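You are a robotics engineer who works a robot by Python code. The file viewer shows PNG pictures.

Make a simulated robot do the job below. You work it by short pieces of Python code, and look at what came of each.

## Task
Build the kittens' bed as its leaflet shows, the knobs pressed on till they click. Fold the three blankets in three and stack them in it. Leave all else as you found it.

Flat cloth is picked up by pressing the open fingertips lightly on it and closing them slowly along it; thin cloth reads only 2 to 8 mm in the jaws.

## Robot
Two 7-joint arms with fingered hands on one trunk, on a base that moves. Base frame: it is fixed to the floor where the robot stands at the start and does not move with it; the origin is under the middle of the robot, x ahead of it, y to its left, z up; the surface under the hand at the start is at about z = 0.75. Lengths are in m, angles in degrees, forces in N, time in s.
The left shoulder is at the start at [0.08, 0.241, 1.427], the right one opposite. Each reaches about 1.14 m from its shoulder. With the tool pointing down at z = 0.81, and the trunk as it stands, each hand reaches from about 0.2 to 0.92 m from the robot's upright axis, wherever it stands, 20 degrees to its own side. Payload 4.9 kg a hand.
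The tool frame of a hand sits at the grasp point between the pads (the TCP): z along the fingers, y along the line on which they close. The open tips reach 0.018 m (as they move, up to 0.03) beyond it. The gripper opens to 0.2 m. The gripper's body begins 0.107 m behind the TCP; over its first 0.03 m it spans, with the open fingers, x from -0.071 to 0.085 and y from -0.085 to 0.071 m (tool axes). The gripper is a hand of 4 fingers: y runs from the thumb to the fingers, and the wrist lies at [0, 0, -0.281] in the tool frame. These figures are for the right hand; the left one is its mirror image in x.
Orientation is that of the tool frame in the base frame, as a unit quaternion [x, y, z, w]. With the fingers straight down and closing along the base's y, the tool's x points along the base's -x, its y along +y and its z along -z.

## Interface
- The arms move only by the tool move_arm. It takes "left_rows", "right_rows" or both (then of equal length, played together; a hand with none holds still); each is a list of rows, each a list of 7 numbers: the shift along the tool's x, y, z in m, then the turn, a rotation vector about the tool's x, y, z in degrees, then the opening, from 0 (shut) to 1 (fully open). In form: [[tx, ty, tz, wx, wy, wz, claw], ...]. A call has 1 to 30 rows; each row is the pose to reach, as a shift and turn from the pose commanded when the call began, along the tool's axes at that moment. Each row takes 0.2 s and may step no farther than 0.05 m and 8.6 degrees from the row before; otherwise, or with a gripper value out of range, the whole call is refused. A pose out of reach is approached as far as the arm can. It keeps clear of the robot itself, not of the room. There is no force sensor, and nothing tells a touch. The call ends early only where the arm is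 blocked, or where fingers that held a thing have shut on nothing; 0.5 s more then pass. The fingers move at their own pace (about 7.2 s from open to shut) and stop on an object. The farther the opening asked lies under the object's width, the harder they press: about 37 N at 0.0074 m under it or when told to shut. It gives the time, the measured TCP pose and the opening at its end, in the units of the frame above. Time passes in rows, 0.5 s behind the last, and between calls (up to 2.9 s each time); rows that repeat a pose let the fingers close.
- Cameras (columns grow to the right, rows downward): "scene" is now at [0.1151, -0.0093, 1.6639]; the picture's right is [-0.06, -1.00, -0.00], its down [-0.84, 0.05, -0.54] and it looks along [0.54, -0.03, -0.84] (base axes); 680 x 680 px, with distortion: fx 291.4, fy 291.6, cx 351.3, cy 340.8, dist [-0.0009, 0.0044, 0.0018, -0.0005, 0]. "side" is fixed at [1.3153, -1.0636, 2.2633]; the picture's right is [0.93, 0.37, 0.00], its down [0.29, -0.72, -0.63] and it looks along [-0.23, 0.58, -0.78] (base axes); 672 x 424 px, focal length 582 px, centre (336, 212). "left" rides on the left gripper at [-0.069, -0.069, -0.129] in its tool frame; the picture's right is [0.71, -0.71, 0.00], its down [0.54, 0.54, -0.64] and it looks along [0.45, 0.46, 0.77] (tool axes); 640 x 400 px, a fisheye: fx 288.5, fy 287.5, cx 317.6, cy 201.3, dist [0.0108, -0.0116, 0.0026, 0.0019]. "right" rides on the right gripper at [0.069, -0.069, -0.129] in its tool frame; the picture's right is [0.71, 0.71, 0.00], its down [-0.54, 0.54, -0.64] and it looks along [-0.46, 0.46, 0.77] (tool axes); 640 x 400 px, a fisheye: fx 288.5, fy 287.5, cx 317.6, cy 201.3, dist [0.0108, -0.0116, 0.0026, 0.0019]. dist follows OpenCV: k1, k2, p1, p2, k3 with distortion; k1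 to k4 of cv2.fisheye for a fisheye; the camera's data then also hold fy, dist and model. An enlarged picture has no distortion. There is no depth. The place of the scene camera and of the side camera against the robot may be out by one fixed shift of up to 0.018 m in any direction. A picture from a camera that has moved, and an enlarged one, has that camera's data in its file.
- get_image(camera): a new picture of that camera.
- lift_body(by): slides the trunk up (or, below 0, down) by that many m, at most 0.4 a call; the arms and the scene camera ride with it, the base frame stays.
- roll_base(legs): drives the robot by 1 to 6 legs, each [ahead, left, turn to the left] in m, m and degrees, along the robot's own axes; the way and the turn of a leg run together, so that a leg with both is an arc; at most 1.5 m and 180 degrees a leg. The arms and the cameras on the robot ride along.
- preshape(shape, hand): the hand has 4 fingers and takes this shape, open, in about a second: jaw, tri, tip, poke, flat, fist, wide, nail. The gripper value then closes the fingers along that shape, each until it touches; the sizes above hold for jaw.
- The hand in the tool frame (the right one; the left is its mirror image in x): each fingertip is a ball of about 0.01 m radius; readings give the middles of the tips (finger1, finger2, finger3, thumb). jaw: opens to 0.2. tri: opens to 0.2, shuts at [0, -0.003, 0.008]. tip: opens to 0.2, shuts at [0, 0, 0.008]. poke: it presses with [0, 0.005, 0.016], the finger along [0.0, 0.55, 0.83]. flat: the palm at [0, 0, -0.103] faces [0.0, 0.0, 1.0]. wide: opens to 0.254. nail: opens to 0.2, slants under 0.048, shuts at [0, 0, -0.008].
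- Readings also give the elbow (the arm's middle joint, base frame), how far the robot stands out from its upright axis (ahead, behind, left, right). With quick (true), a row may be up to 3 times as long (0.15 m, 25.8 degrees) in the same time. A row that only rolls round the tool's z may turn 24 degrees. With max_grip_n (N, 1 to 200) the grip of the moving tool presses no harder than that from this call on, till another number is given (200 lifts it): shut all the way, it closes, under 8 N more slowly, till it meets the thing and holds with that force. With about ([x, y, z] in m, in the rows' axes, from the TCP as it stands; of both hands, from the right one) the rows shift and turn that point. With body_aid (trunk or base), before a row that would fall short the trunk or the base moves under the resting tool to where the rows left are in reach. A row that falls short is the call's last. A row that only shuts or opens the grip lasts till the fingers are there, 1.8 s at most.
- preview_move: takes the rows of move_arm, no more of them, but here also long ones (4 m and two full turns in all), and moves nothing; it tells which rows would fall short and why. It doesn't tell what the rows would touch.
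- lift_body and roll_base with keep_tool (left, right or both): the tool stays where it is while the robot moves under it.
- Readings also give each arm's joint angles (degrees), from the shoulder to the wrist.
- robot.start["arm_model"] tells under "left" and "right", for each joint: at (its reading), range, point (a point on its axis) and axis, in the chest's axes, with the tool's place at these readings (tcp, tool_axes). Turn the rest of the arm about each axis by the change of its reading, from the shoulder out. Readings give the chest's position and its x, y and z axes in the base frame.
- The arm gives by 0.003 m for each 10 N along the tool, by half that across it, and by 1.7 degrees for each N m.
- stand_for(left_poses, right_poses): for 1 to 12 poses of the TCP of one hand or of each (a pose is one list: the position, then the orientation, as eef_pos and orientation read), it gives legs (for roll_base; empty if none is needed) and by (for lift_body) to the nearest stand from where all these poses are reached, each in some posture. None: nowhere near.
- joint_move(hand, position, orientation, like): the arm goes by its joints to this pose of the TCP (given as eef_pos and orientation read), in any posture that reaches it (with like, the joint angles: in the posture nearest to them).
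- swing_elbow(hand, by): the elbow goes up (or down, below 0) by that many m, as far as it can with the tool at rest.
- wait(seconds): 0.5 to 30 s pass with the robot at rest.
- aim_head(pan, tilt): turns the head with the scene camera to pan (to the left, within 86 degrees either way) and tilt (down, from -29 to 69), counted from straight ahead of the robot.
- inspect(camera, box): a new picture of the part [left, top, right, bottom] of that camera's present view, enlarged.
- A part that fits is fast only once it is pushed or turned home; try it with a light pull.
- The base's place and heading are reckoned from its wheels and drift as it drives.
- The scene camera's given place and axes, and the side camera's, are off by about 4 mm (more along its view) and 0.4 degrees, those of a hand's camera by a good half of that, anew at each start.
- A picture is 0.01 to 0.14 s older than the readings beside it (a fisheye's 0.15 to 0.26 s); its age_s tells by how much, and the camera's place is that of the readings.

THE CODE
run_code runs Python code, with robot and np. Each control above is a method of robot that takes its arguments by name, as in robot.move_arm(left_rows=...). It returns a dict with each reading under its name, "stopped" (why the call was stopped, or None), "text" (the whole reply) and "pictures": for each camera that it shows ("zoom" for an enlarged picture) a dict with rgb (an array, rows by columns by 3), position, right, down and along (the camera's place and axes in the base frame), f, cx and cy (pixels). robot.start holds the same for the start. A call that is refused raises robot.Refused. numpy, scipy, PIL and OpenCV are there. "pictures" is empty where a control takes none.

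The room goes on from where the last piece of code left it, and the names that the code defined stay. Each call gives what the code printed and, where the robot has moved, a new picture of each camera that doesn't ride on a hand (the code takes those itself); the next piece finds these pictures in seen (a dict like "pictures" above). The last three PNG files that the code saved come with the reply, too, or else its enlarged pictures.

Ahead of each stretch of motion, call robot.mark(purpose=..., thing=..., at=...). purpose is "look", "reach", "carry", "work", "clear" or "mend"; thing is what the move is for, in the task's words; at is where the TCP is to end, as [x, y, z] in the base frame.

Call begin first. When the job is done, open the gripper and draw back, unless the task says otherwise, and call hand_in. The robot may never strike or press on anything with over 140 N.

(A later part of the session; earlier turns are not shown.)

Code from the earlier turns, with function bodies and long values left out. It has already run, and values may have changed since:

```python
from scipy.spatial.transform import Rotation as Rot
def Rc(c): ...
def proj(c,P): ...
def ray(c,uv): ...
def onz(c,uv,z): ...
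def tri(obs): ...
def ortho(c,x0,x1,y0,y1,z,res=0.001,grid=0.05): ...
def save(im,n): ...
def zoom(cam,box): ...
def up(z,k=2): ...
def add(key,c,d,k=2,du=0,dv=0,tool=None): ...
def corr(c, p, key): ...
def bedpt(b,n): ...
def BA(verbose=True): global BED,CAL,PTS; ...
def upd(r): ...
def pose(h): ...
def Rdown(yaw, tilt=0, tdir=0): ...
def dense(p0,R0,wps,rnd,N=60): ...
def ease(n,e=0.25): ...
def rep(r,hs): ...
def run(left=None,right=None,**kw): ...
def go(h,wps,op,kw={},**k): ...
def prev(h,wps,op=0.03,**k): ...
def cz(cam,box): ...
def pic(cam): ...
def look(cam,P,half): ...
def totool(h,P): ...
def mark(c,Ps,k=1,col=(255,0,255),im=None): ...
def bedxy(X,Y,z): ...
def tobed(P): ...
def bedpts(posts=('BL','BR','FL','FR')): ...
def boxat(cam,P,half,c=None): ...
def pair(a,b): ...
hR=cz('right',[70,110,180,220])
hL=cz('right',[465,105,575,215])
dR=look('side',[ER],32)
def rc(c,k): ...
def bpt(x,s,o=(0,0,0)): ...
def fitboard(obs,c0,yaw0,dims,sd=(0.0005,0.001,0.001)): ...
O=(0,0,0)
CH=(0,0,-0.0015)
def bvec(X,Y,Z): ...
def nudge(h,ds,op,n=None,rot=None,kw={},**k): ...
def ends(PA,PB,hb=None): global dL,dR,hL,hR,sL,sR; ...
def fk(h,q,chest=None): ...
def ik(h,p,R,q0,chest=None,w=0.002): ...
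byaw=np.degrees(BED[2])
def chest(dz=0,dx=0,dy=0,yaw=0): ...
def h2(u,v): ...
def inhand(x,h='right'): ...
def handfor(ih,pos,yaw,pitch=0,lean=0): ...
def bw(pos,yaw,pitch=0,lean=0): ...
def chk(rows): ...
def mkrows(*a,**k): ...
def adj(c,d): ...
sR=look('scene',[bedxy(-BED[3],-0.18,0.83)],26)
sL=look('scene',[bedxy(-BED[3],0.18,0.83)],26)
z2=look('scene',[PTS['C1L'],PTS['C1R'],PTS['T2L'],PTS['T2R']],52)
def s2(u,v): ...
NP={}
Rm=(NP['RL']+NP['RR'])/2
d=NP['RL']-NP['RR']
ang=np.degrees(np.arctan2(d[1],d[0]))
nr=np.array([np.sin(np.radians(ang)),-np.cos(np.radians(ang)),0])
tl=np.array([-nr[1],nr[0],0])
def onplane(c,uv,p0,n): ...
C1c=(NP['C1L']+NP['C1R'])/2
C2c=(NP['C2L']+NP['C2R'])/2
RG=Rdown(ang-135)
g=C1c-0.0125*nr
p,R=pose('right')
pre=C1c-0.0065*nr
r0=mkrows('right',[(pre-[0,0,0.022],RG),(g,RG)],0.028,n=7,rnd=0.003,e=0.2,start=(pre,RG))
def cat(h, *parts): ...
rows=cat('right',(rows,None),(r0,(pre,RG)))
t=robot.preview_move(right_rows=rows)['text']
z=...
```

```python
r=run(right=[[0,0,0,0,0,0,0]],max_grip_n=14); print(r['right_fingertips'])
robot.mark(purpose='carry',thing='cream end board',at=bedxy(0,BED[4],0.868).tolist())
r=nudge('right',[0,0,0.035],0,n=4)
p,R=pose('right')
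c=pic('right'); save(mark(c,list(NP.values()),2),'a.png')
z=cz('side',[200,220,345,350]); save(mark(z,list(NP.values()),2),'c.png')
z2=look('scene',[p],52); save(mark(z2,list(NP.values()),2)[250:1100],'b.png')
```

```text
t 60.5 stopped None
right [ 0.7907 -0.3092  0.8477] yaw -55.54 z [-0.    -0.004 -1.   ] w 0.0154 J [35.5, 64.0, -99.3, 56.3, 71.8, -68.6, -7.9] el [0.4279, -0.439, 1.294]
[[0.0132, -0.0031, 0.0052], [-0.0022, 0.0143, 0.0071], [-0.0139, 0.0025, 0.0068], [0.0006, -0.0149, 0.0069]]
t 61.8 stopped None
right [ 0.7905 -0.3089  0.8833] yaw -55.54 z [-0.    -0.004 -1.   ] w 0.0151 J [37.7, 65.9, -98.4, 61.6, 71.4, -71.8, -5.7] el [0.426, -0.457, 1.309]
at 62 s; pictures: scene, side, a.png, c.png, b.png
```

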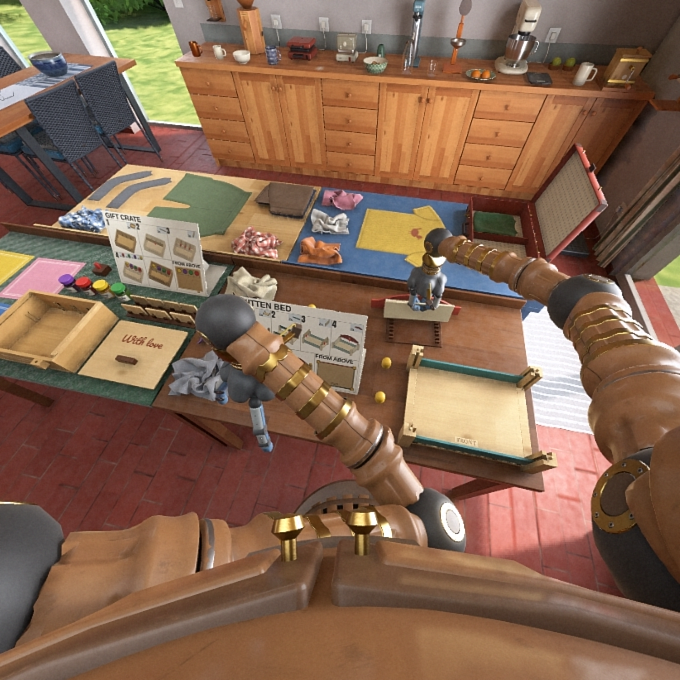

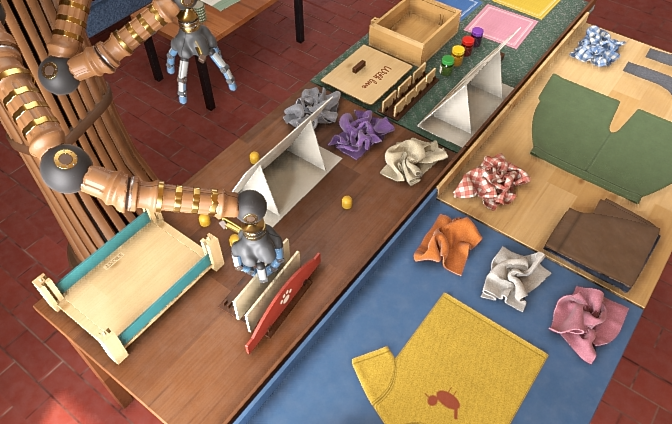

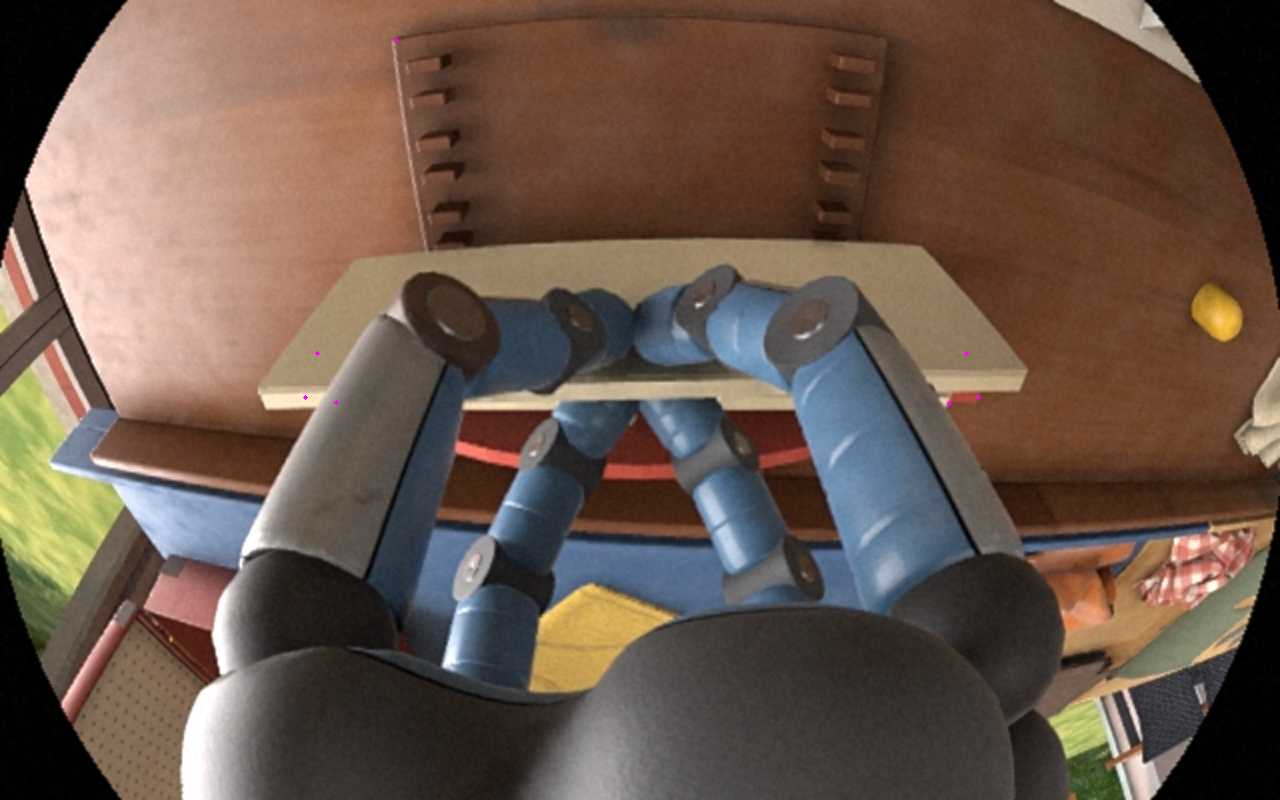

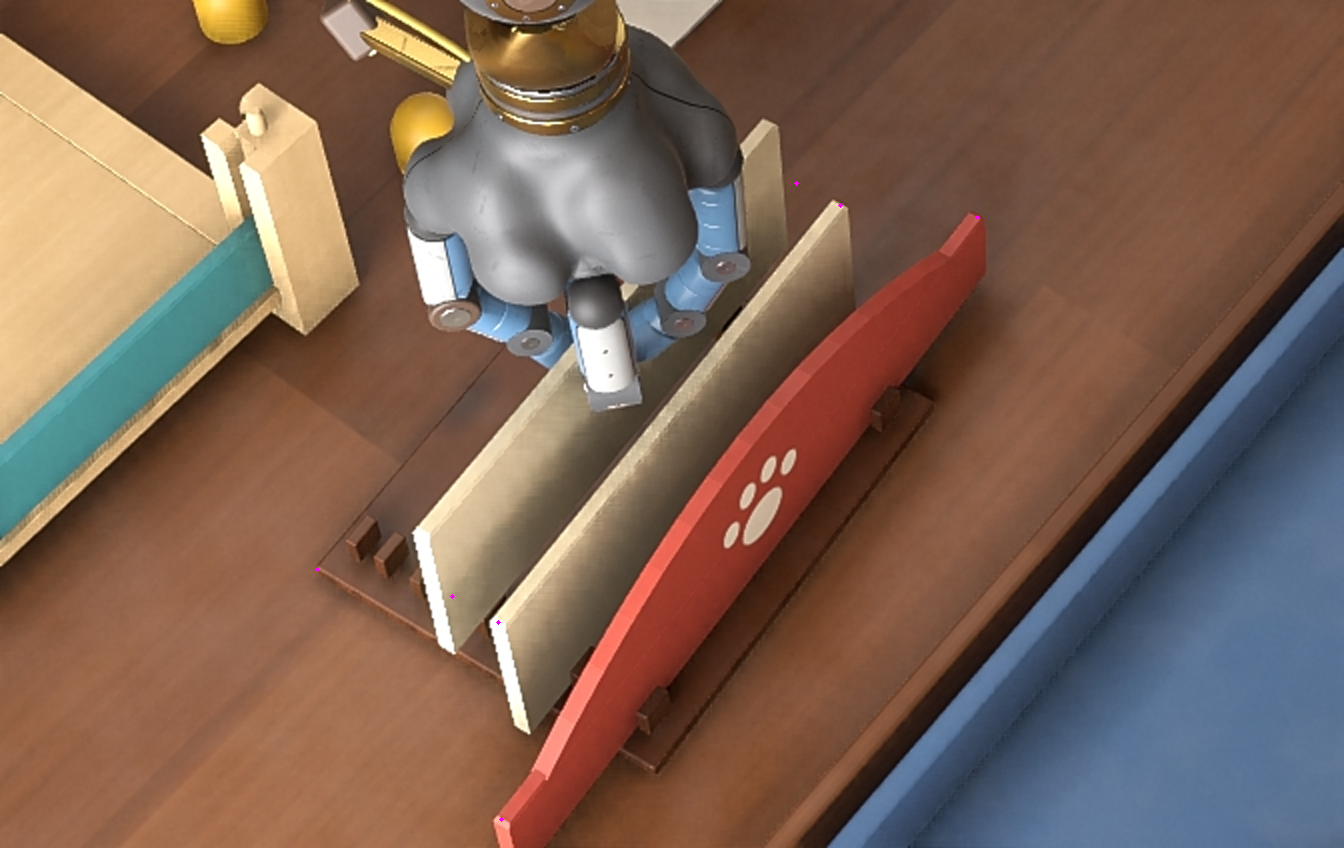

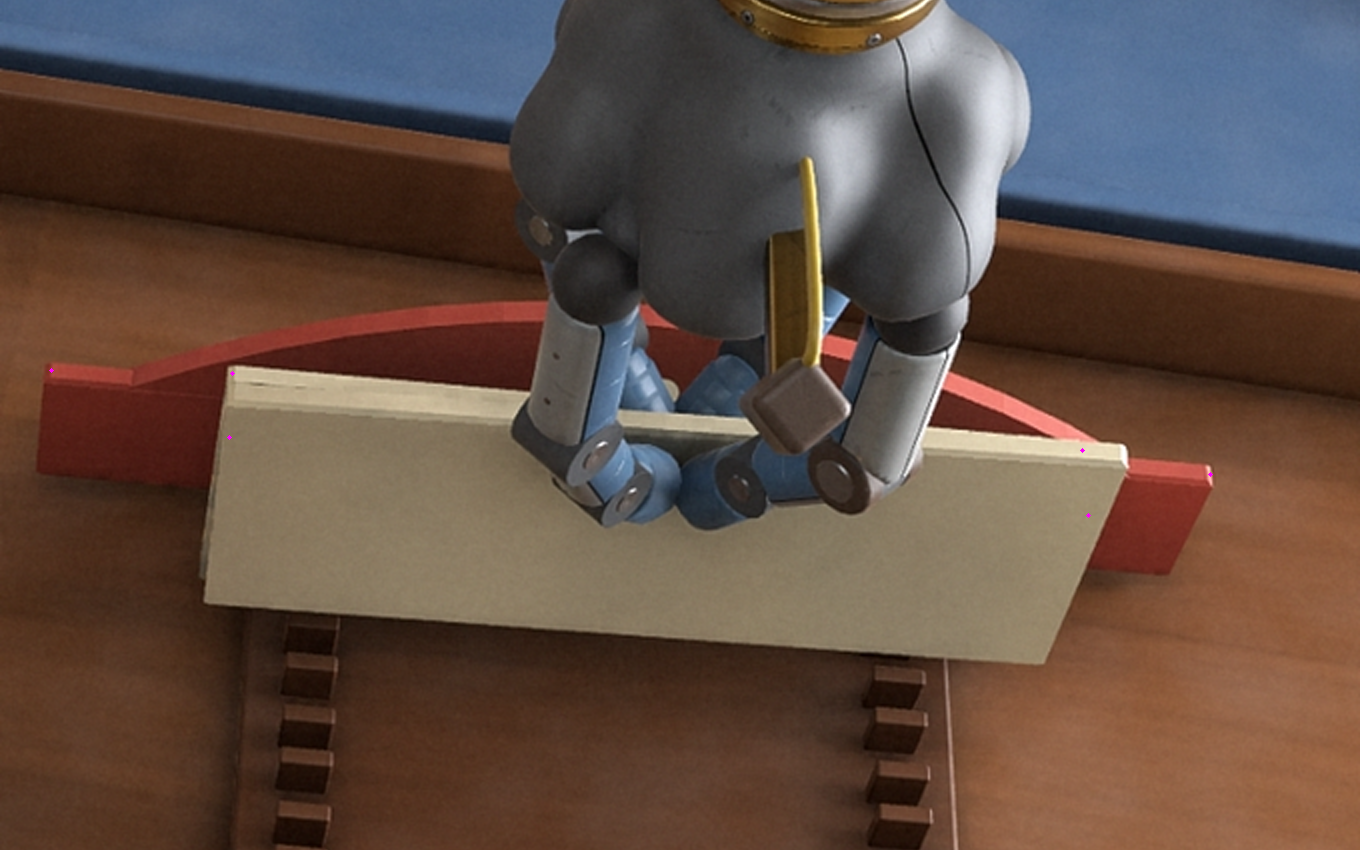

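```python
CD=np.array([0.0083,0.2515,0.093])
xb=fitboard([(c,h2(354,259),(-1,-1,0),O),(c,h2(921,245),(-1,1,0),O),(c,h2(259,389),(-1,-1,1),CH),(c,h2(1027,369),(-1,1,1),CH),(z2,s2(205,603),(-1,1,0),O),(z2,s2(1045,663),(-1,-1,0),O),(z2,s2(1129,471),(-1,-1,1),CH),(z,h2(423,531),(0,-1,1),O),(z,h2(453,654),(1,-1,0),O),(z,h2(769,123),(0,1,1),O)],p-[0,0,0.09],np.radians(ang-90),CD,sd=(0.0005,0.002,0.002))
CD=xb[6:].copy();IH=inhand(xb);print(IH[0])
w=[bw([0.775,-0.308,0.87],-5),bw([0.72,-0.305,0.915],15),bw([0.56,-0.27,0.92],60),bw(bedxy(0.005,BED[4]-0.003,0.912),byaw+90),bw(bedxy(0,BED[4],0.895),byaw+90,0.5)]
rows=mkrows('right',w,0,n=21,e=0.2,rnd=0.012);chk(rows)
t=robot.preview_move(right_rows=rows)['text'];print(t)
if t.startswith('every'):
    r=run(right=rows); ends(bedxy(0.126,BED[4],0.90),bedxy(-0.126,BED[4],0.90))
```

```text
mid bottom [ 0.7905 -0.3084  0.7941] yaw,lean,pitch [-9.72  0.2  -1.7 ] dims [0.0083 0.2514 0.093 ] res [ 1.4 -0.6 -0.6  1.5 -0.6 -1.8  0.1 -0.6  1.5  1.7  1.1 -0.3 -1.1 -2.8
 -1.8  2.3  1.1 -1.9  1.5 -1.6 -0.1 -0.   0.   0. ]
bottom end 1 [[0.3188 0.3249 0.7904]] top [[0.3188 0.3277 0.8834]]
bottom end -1 [[0.3431 0.0748 0.7978]] top [[0.3432 0.0776 0.8908]]
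[0.00072207 0.00048441 0.08919068]
step 0.03 6.1
every row is in reach
right fingertips at the last pose, as now bent (base frame): [[0.461, -0.24, 0.977], [0.467, -0.219, 0.976], [0.483, -0.223, 0.977], [0.479, -0.245, 0.975]]
t 67.1 stopped None
right [ 0.4715 -0.2319  0.9837] yaw 29.05 z [-0.034  0.018 -0.999] w 0.0154 J [61.2, 77.1, -117.5, 127.0, 64.5, -76.7, -47.4] el [0.32, -0.601, 1.378]
at 67 s; pictures: scene, side, a.png, b.png, c.png
```

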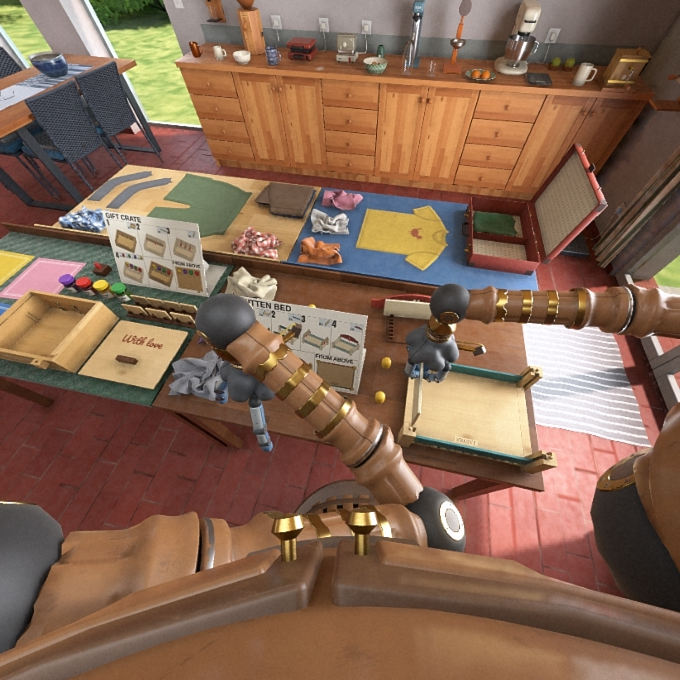

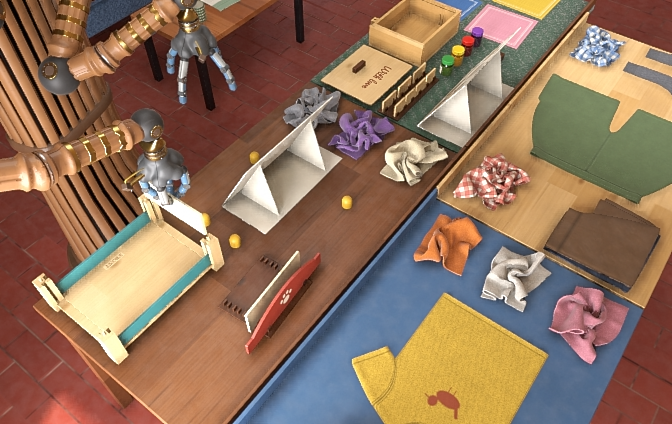

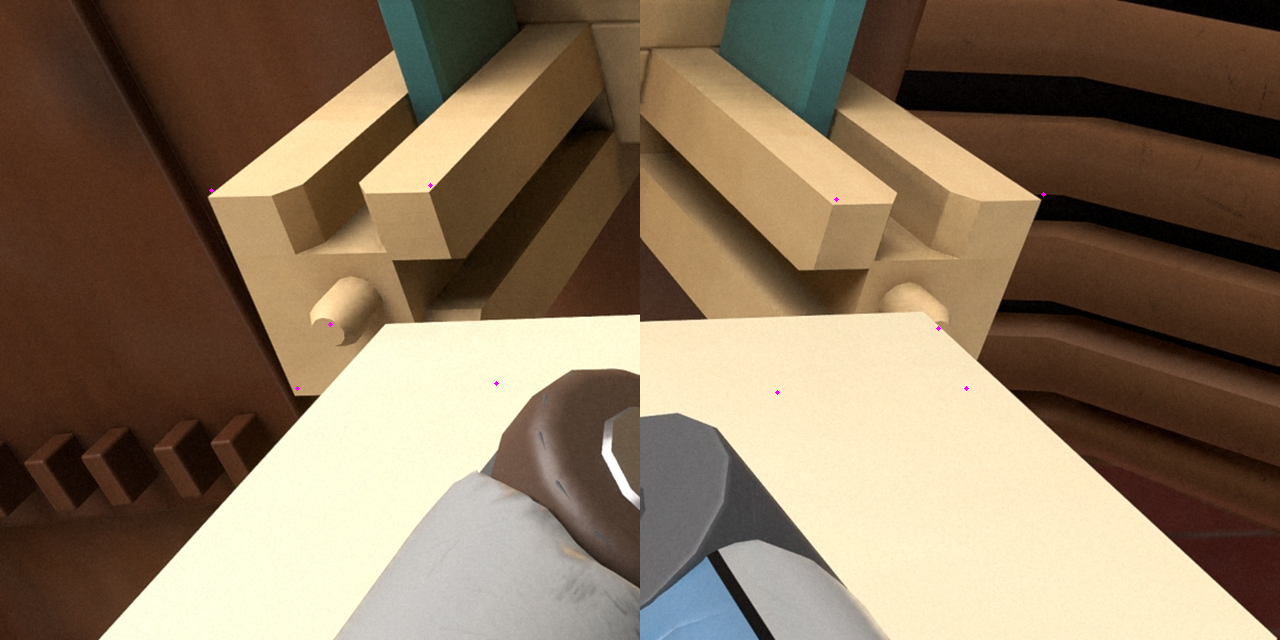

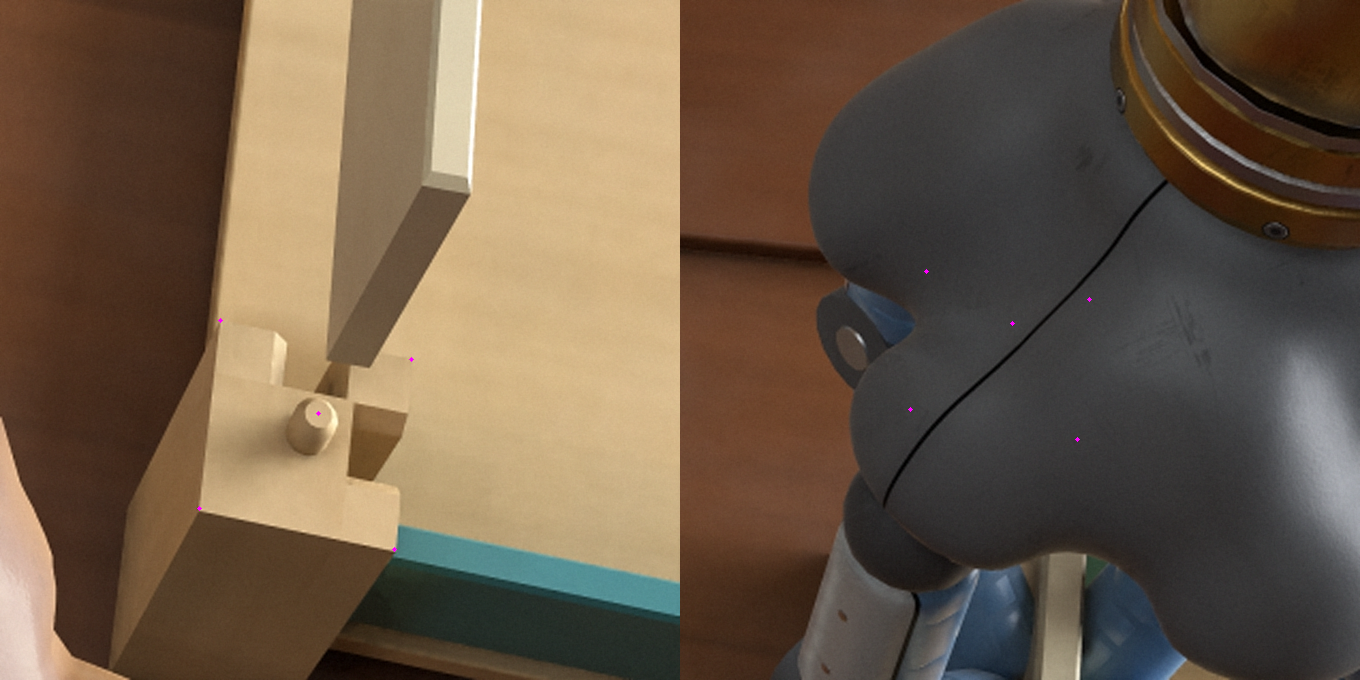

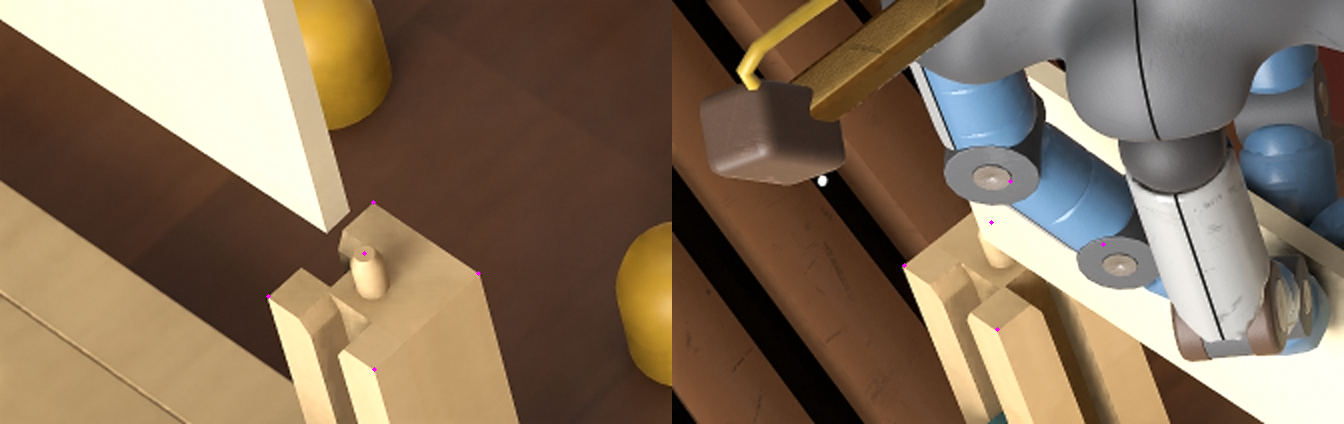

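```python
hR_=adj(hR,{'BL_br':(209,197),'BL_fr':(430,192),'BL_bl':(296,395)}); hL_=adj(hL,{'FL_br':(195,205),'FL_fr':(400,200)})
sL_=adj(sL,{'FL_fl':(200,510),'FL_fr':(396,551),'FL_bl':(220,321)}); dR_=adj(dR,{'BL_fr':(269,297),'BL_bl':(479,273),'BL_fl':(374,203)})
xb=fitboard([(hR_,(385,324),(-1,-1,0),O),(hL_,(282,312),(-1,1,0),O),(sL_,(328,359),(1,1,0),O),(sL_,(371,367),(-1,1,0),O),(sL_,(423,184),(1,1,1),CH),(sL_,(470,195),(-1,1,1),CH),(dR_,(327,234),(-1,-1,0),O),(dR_,(349,211),(1,-1,0),O)],pose('right')[0]-[0,0,0.09],BED[2]+np.pi/2,CD)
print(BED[4],byaw+90)
```

```text
mid bottom [ 0.4673 -0.2309  0.8944] yaw,lean,pitch [75.97 -0.09  1.2 ] dims [0.0079 0.2515 0.0926] res [-0.1 -0.4  0.3 -0.7 -0.5  0.  -0.3 -0.  -0.2  0.5  0.3 -0.8 -0.2 -0.8
  0.3  0.4 -0.7  0.1 -0.5 -0. ]
bottom end 1 [[-0.1269  0.1868  0.8971]] top [[-0.125   0.1867  0.9896]]
bottom end -1 [[0.1244 0.1923 0.8918]] top [[0.1264 0.1921 0.9844]]
0.19029717596248885 74.73478803289659
at 67 s; pictures: none, as the robot has not moved
```

```python
IH=inhand(xb)
robot.mark(purpose='work',thing='cream end board',at=bedxy(0,BED[4],0.867).tolist())
w=[bw(bedxy(-0.0002,BED[4],0.888),byaw+90,0.8),bw(bedxy(-0.0002,BED[4],0.862),byaw+90,0.8)]
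r=go('right',w,0,n=8,rnd=0.002)
ends(bedxy(0.126,BED[4],0.89),bedxy(-0.126,BED[4],0.89))
```

```text
t 69.2 stopped None
right [ 0.4726 -0.2315  0.9512] yaw 27.76 z [-0.024  0.015 -1.   ] w 0.0151 J [61.0, 74.6, -120.3, 124.4, 60.7, -75.2, -46.5] el [0.317, -0.596, 1.358]
at 69 s; pictures: scene, side, a.png, b.png, c.png
```

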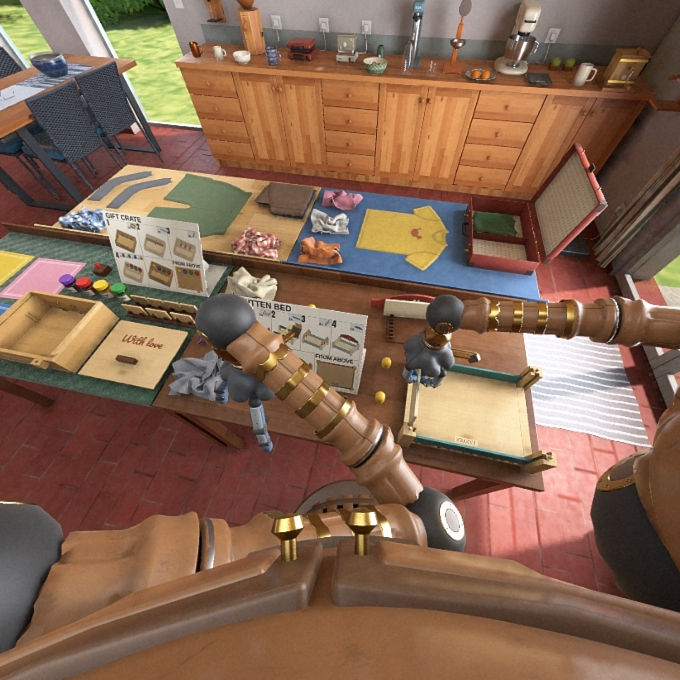

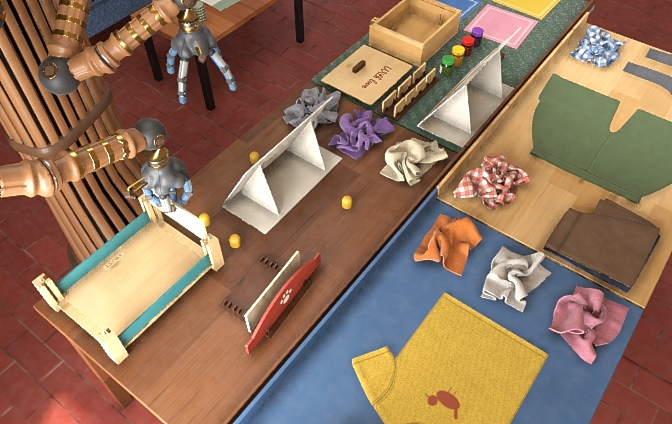

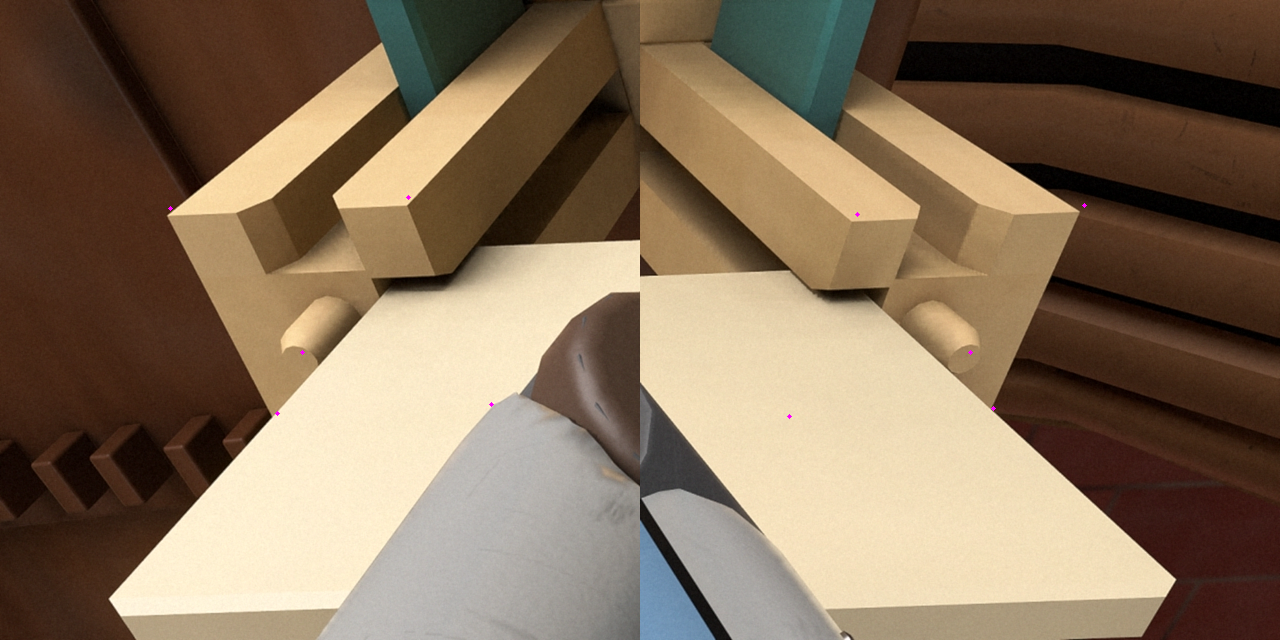

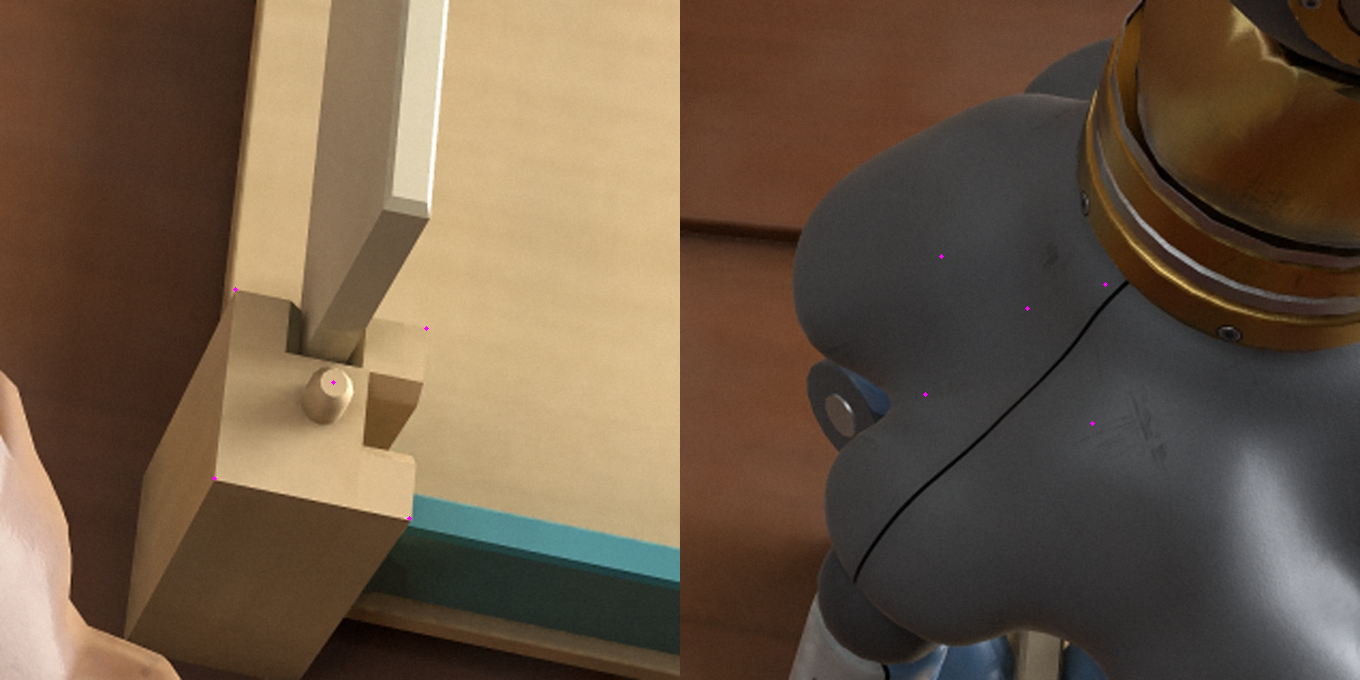

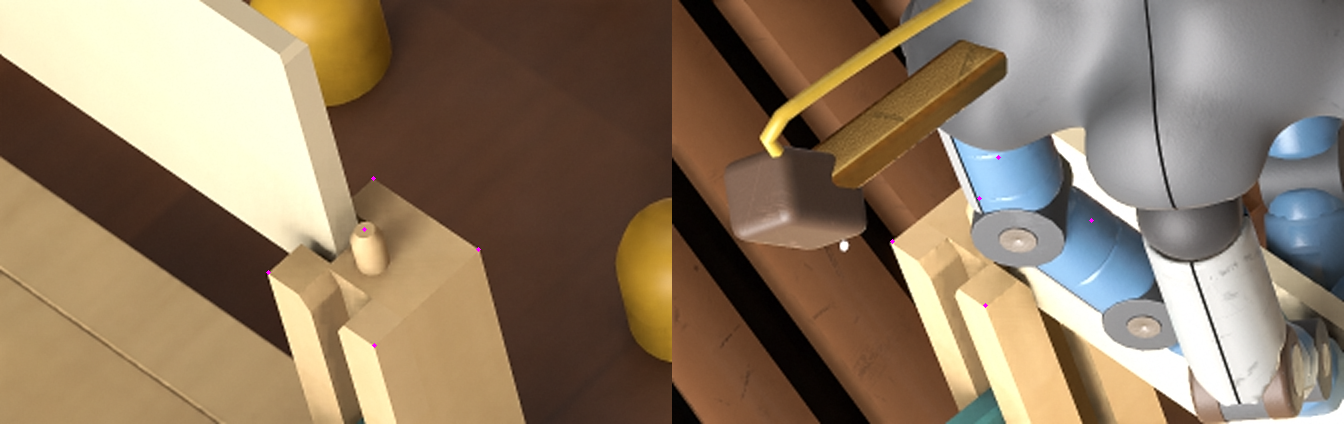

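```python
r=go('right',[bw(bedxy(0,BED[4],0.84),byaw+90,0.1),bw(bedxy(0,BED[4],0.7783),byaw+90,0)],0,n=10,rnd=0.004)
r=run(right=[[0,0,0,0,0,0,0.029/0.2]])
z2=look('scene',[C2c],52)
z=cz('side',[120,170,345,360]); save(mark(z,list(NP.values())+bedpts(),2),'c.png'); save(mark(z2,list(NP.values()),2)[250:1100],'b.png')
```

```text
t 72.4 stopped None
right [ 0.4717 -0.2309  0.8681] yaw 27.77 z [-0.01   0.006 -1.   ] w 0.0154 J [60.1, 68.8, -126.5, 116.7, 53.1, -70.4, -47.7] el [0.312, -0.578, 1.312]
t 73.7 stopped None
right [ 0.4716 -0.231   0.8664] yaw 27.77 z [-0.01   0.006 -1.   ] w 0.0286 J [60.1, 68.7, -126.6, 116.6, 53.0, -70.3, -47.7] el [0.312, -0.578, 1.311]
at 74 s; pictures: scene, side, c.png, b.png
```

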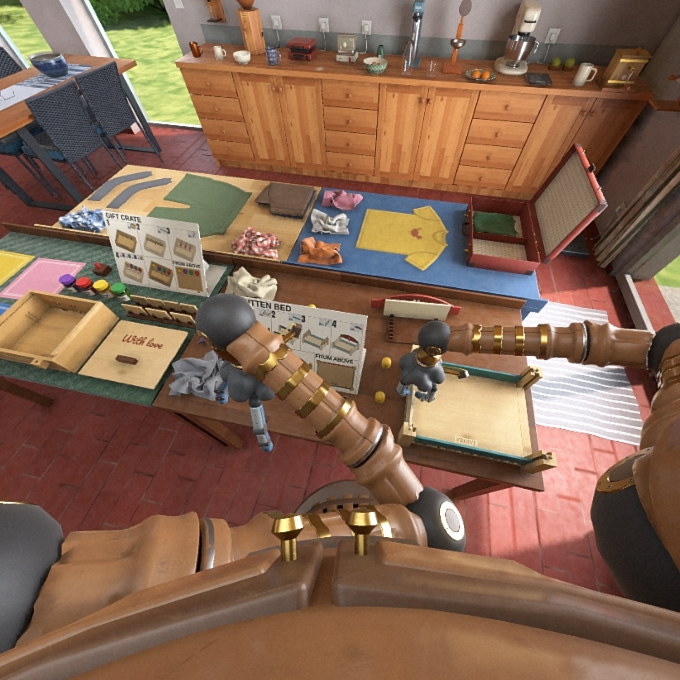

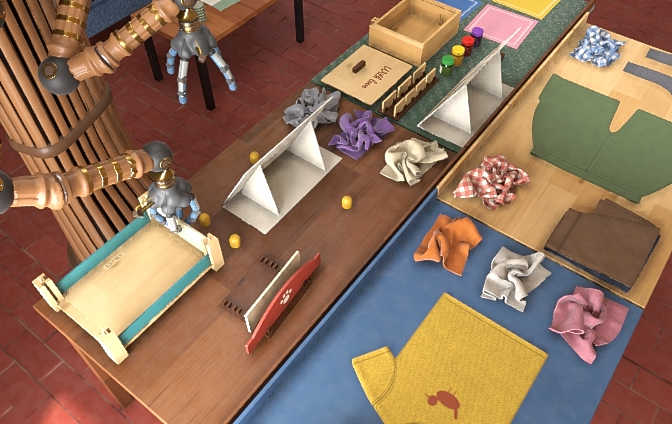

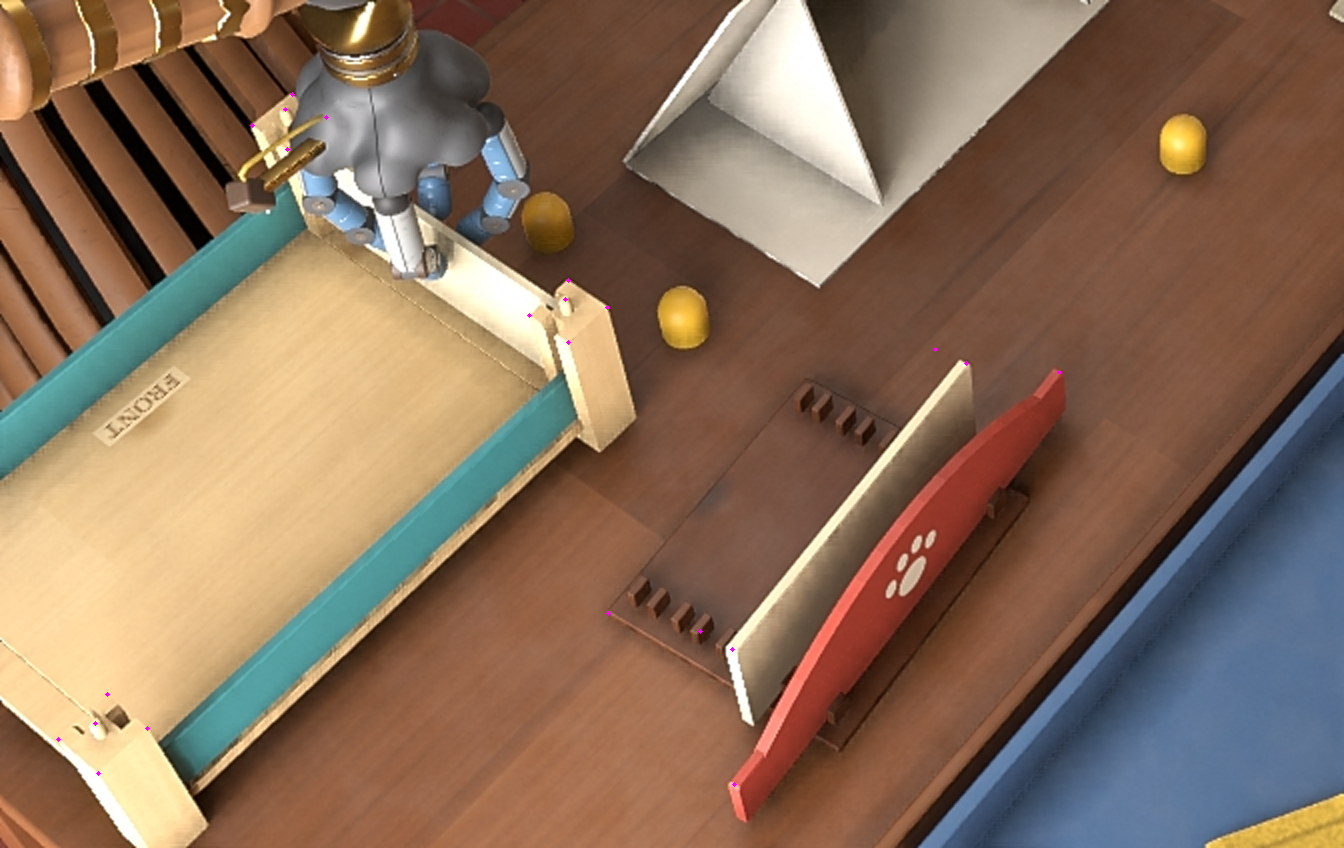

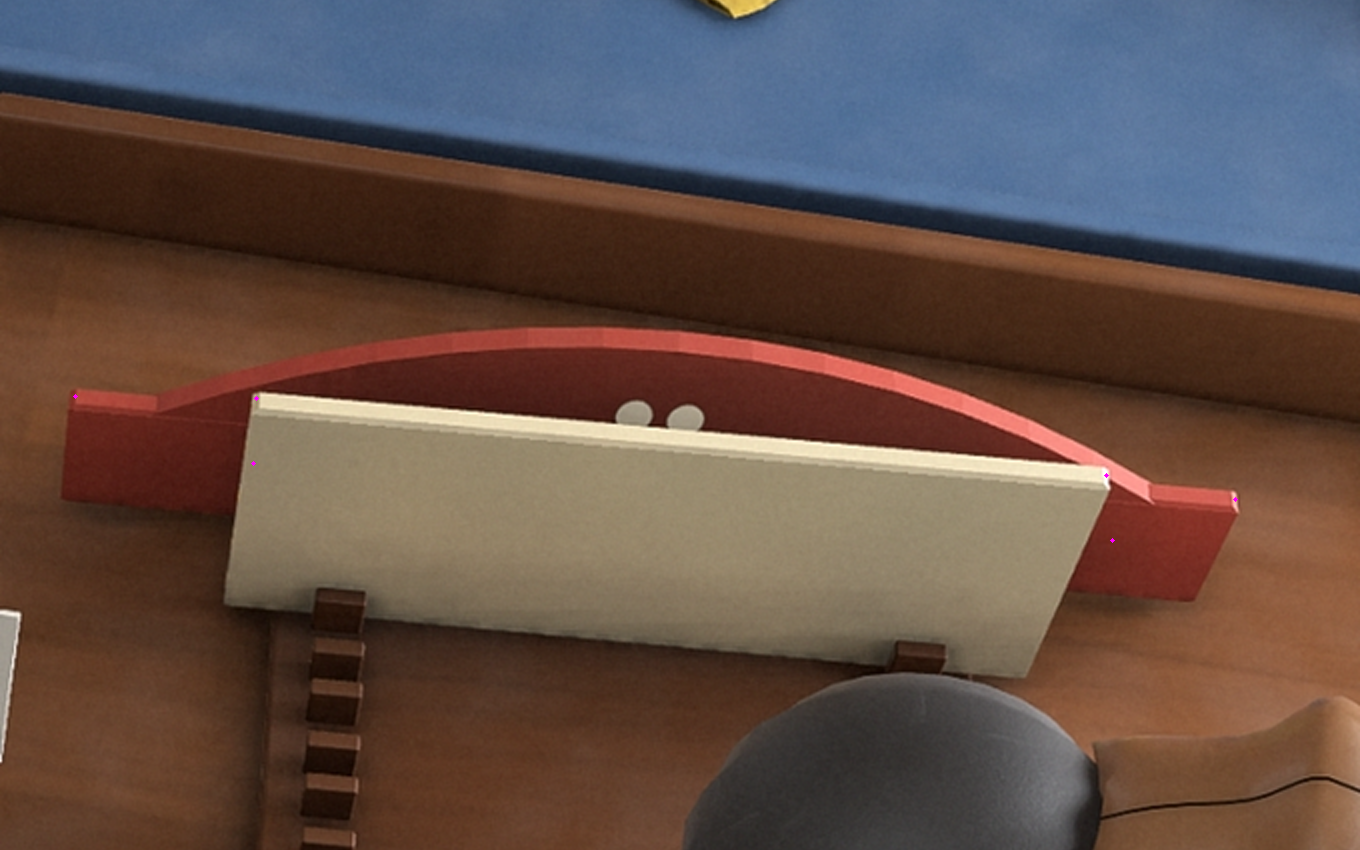

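```python
g=C2c-0.0012*nr; g[2]=0.8485
robot.mark(purpose='reach',thing='second cream end board',at=g.tolist())
p,R=pose('right')
pre=g+[0,0,0.035]
rows=mkrows('right',[(p+[0,0,0.035],R),([0.55,-0.25,0.935],Rdown(0)),([0.76,-0.303,0.925],RG),(pre+[0,0,0.02],RG),(pre,RG)],0.028,n=20,rnd=0.012,e=0.15)
r0=mkrows('right',[(g,RG)],0.028,n=5,e=0.2,start=(pre,RG))
rows=cat('right',(rows,None),(r0,(pre,RG)));chk(rows)
t=robot.preview_move(right_rows=rows)['text'];print(t)
if t.startswith('every'):
    r=run(right=rows);print(r['right_fingertips'])
    if abs(r['right_eef_pos'][2]-g[2])<0.002:
        r=run(right=[[0,0,0,0,0,0,0]],max_grip_n=14); print(r['right_fingertips'])
        robot.mark(purpose='carry',thing='second cream end board',at=bedxy(0,-BED[4],0.868).tolist())
        r=nudge('right',[0,0,0.035],0,n=4)
    p,R=pose('right')
    c=pic('right'); save(mark(c,list(NP.values()),2),'a.png')
    z=cz('side',[200,220,345,350]); save(mark(z,list(NP.values()),2),'c.png')
    z2=look('scene',[p],52); save(mark(z2,list(NP.values()),2)[250:1100],'b.png')
```

```text
step 0.031 6.4
every row is in reach
right fingertips at the last pose, as now bent (base frame): [[0.811, -0.294, 0.84], [0.844, -0.3, 0.84], [0.838, -0.333, 0.84], [0.805, -0.327, 0.84]]
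t 79.7 stopped None
right [ 0.8249 -0.3137  0.8478] yaw -55.44 z [-0.003  0.004 -1.   ] w 0.0291 J [29.0, 61.7, -89.3, 43.7, 69.3, -70.3, -16.5] el [0.445, -0.396, 1.285]
[[0.024, 0.001, 0.0079], [0.0002, 0.023, 0.0083], [-0.0236, 0.0004, 0.008], [-0.0006, -0.0251, 0.0081]]
t 81.2 stopped None
right [ 0.8248 -0.3136  0.8476] yaw -55.54 z [-0.003  0.004 -1.   ] w 0.0137 J [29.0, 61.7, -89.4, 43.7, 69.3, -70.3, -16.4] el [0.444, -0.396, 1.285]
[[0.0128, -0.0019, 0.0062], [-0.0015, 0.0136, 0.0063], [-0.0141, 0.003, 0.0066], [0.0, -0.0133, 0.0072]]
t 82.5 stopped None
right [ 0.8249 -0.3135  0.8836] yaw -55.44 z [-0.003  0.004 -1.   ] w 0.0137 J [32.1, 64.2, -91.0, 50.4, 70.3, -73.0, -13.1] el [0.443, -0.419, 1.302]
at 83 s; pictures: scene, side, a.png, c.png, b.png
```

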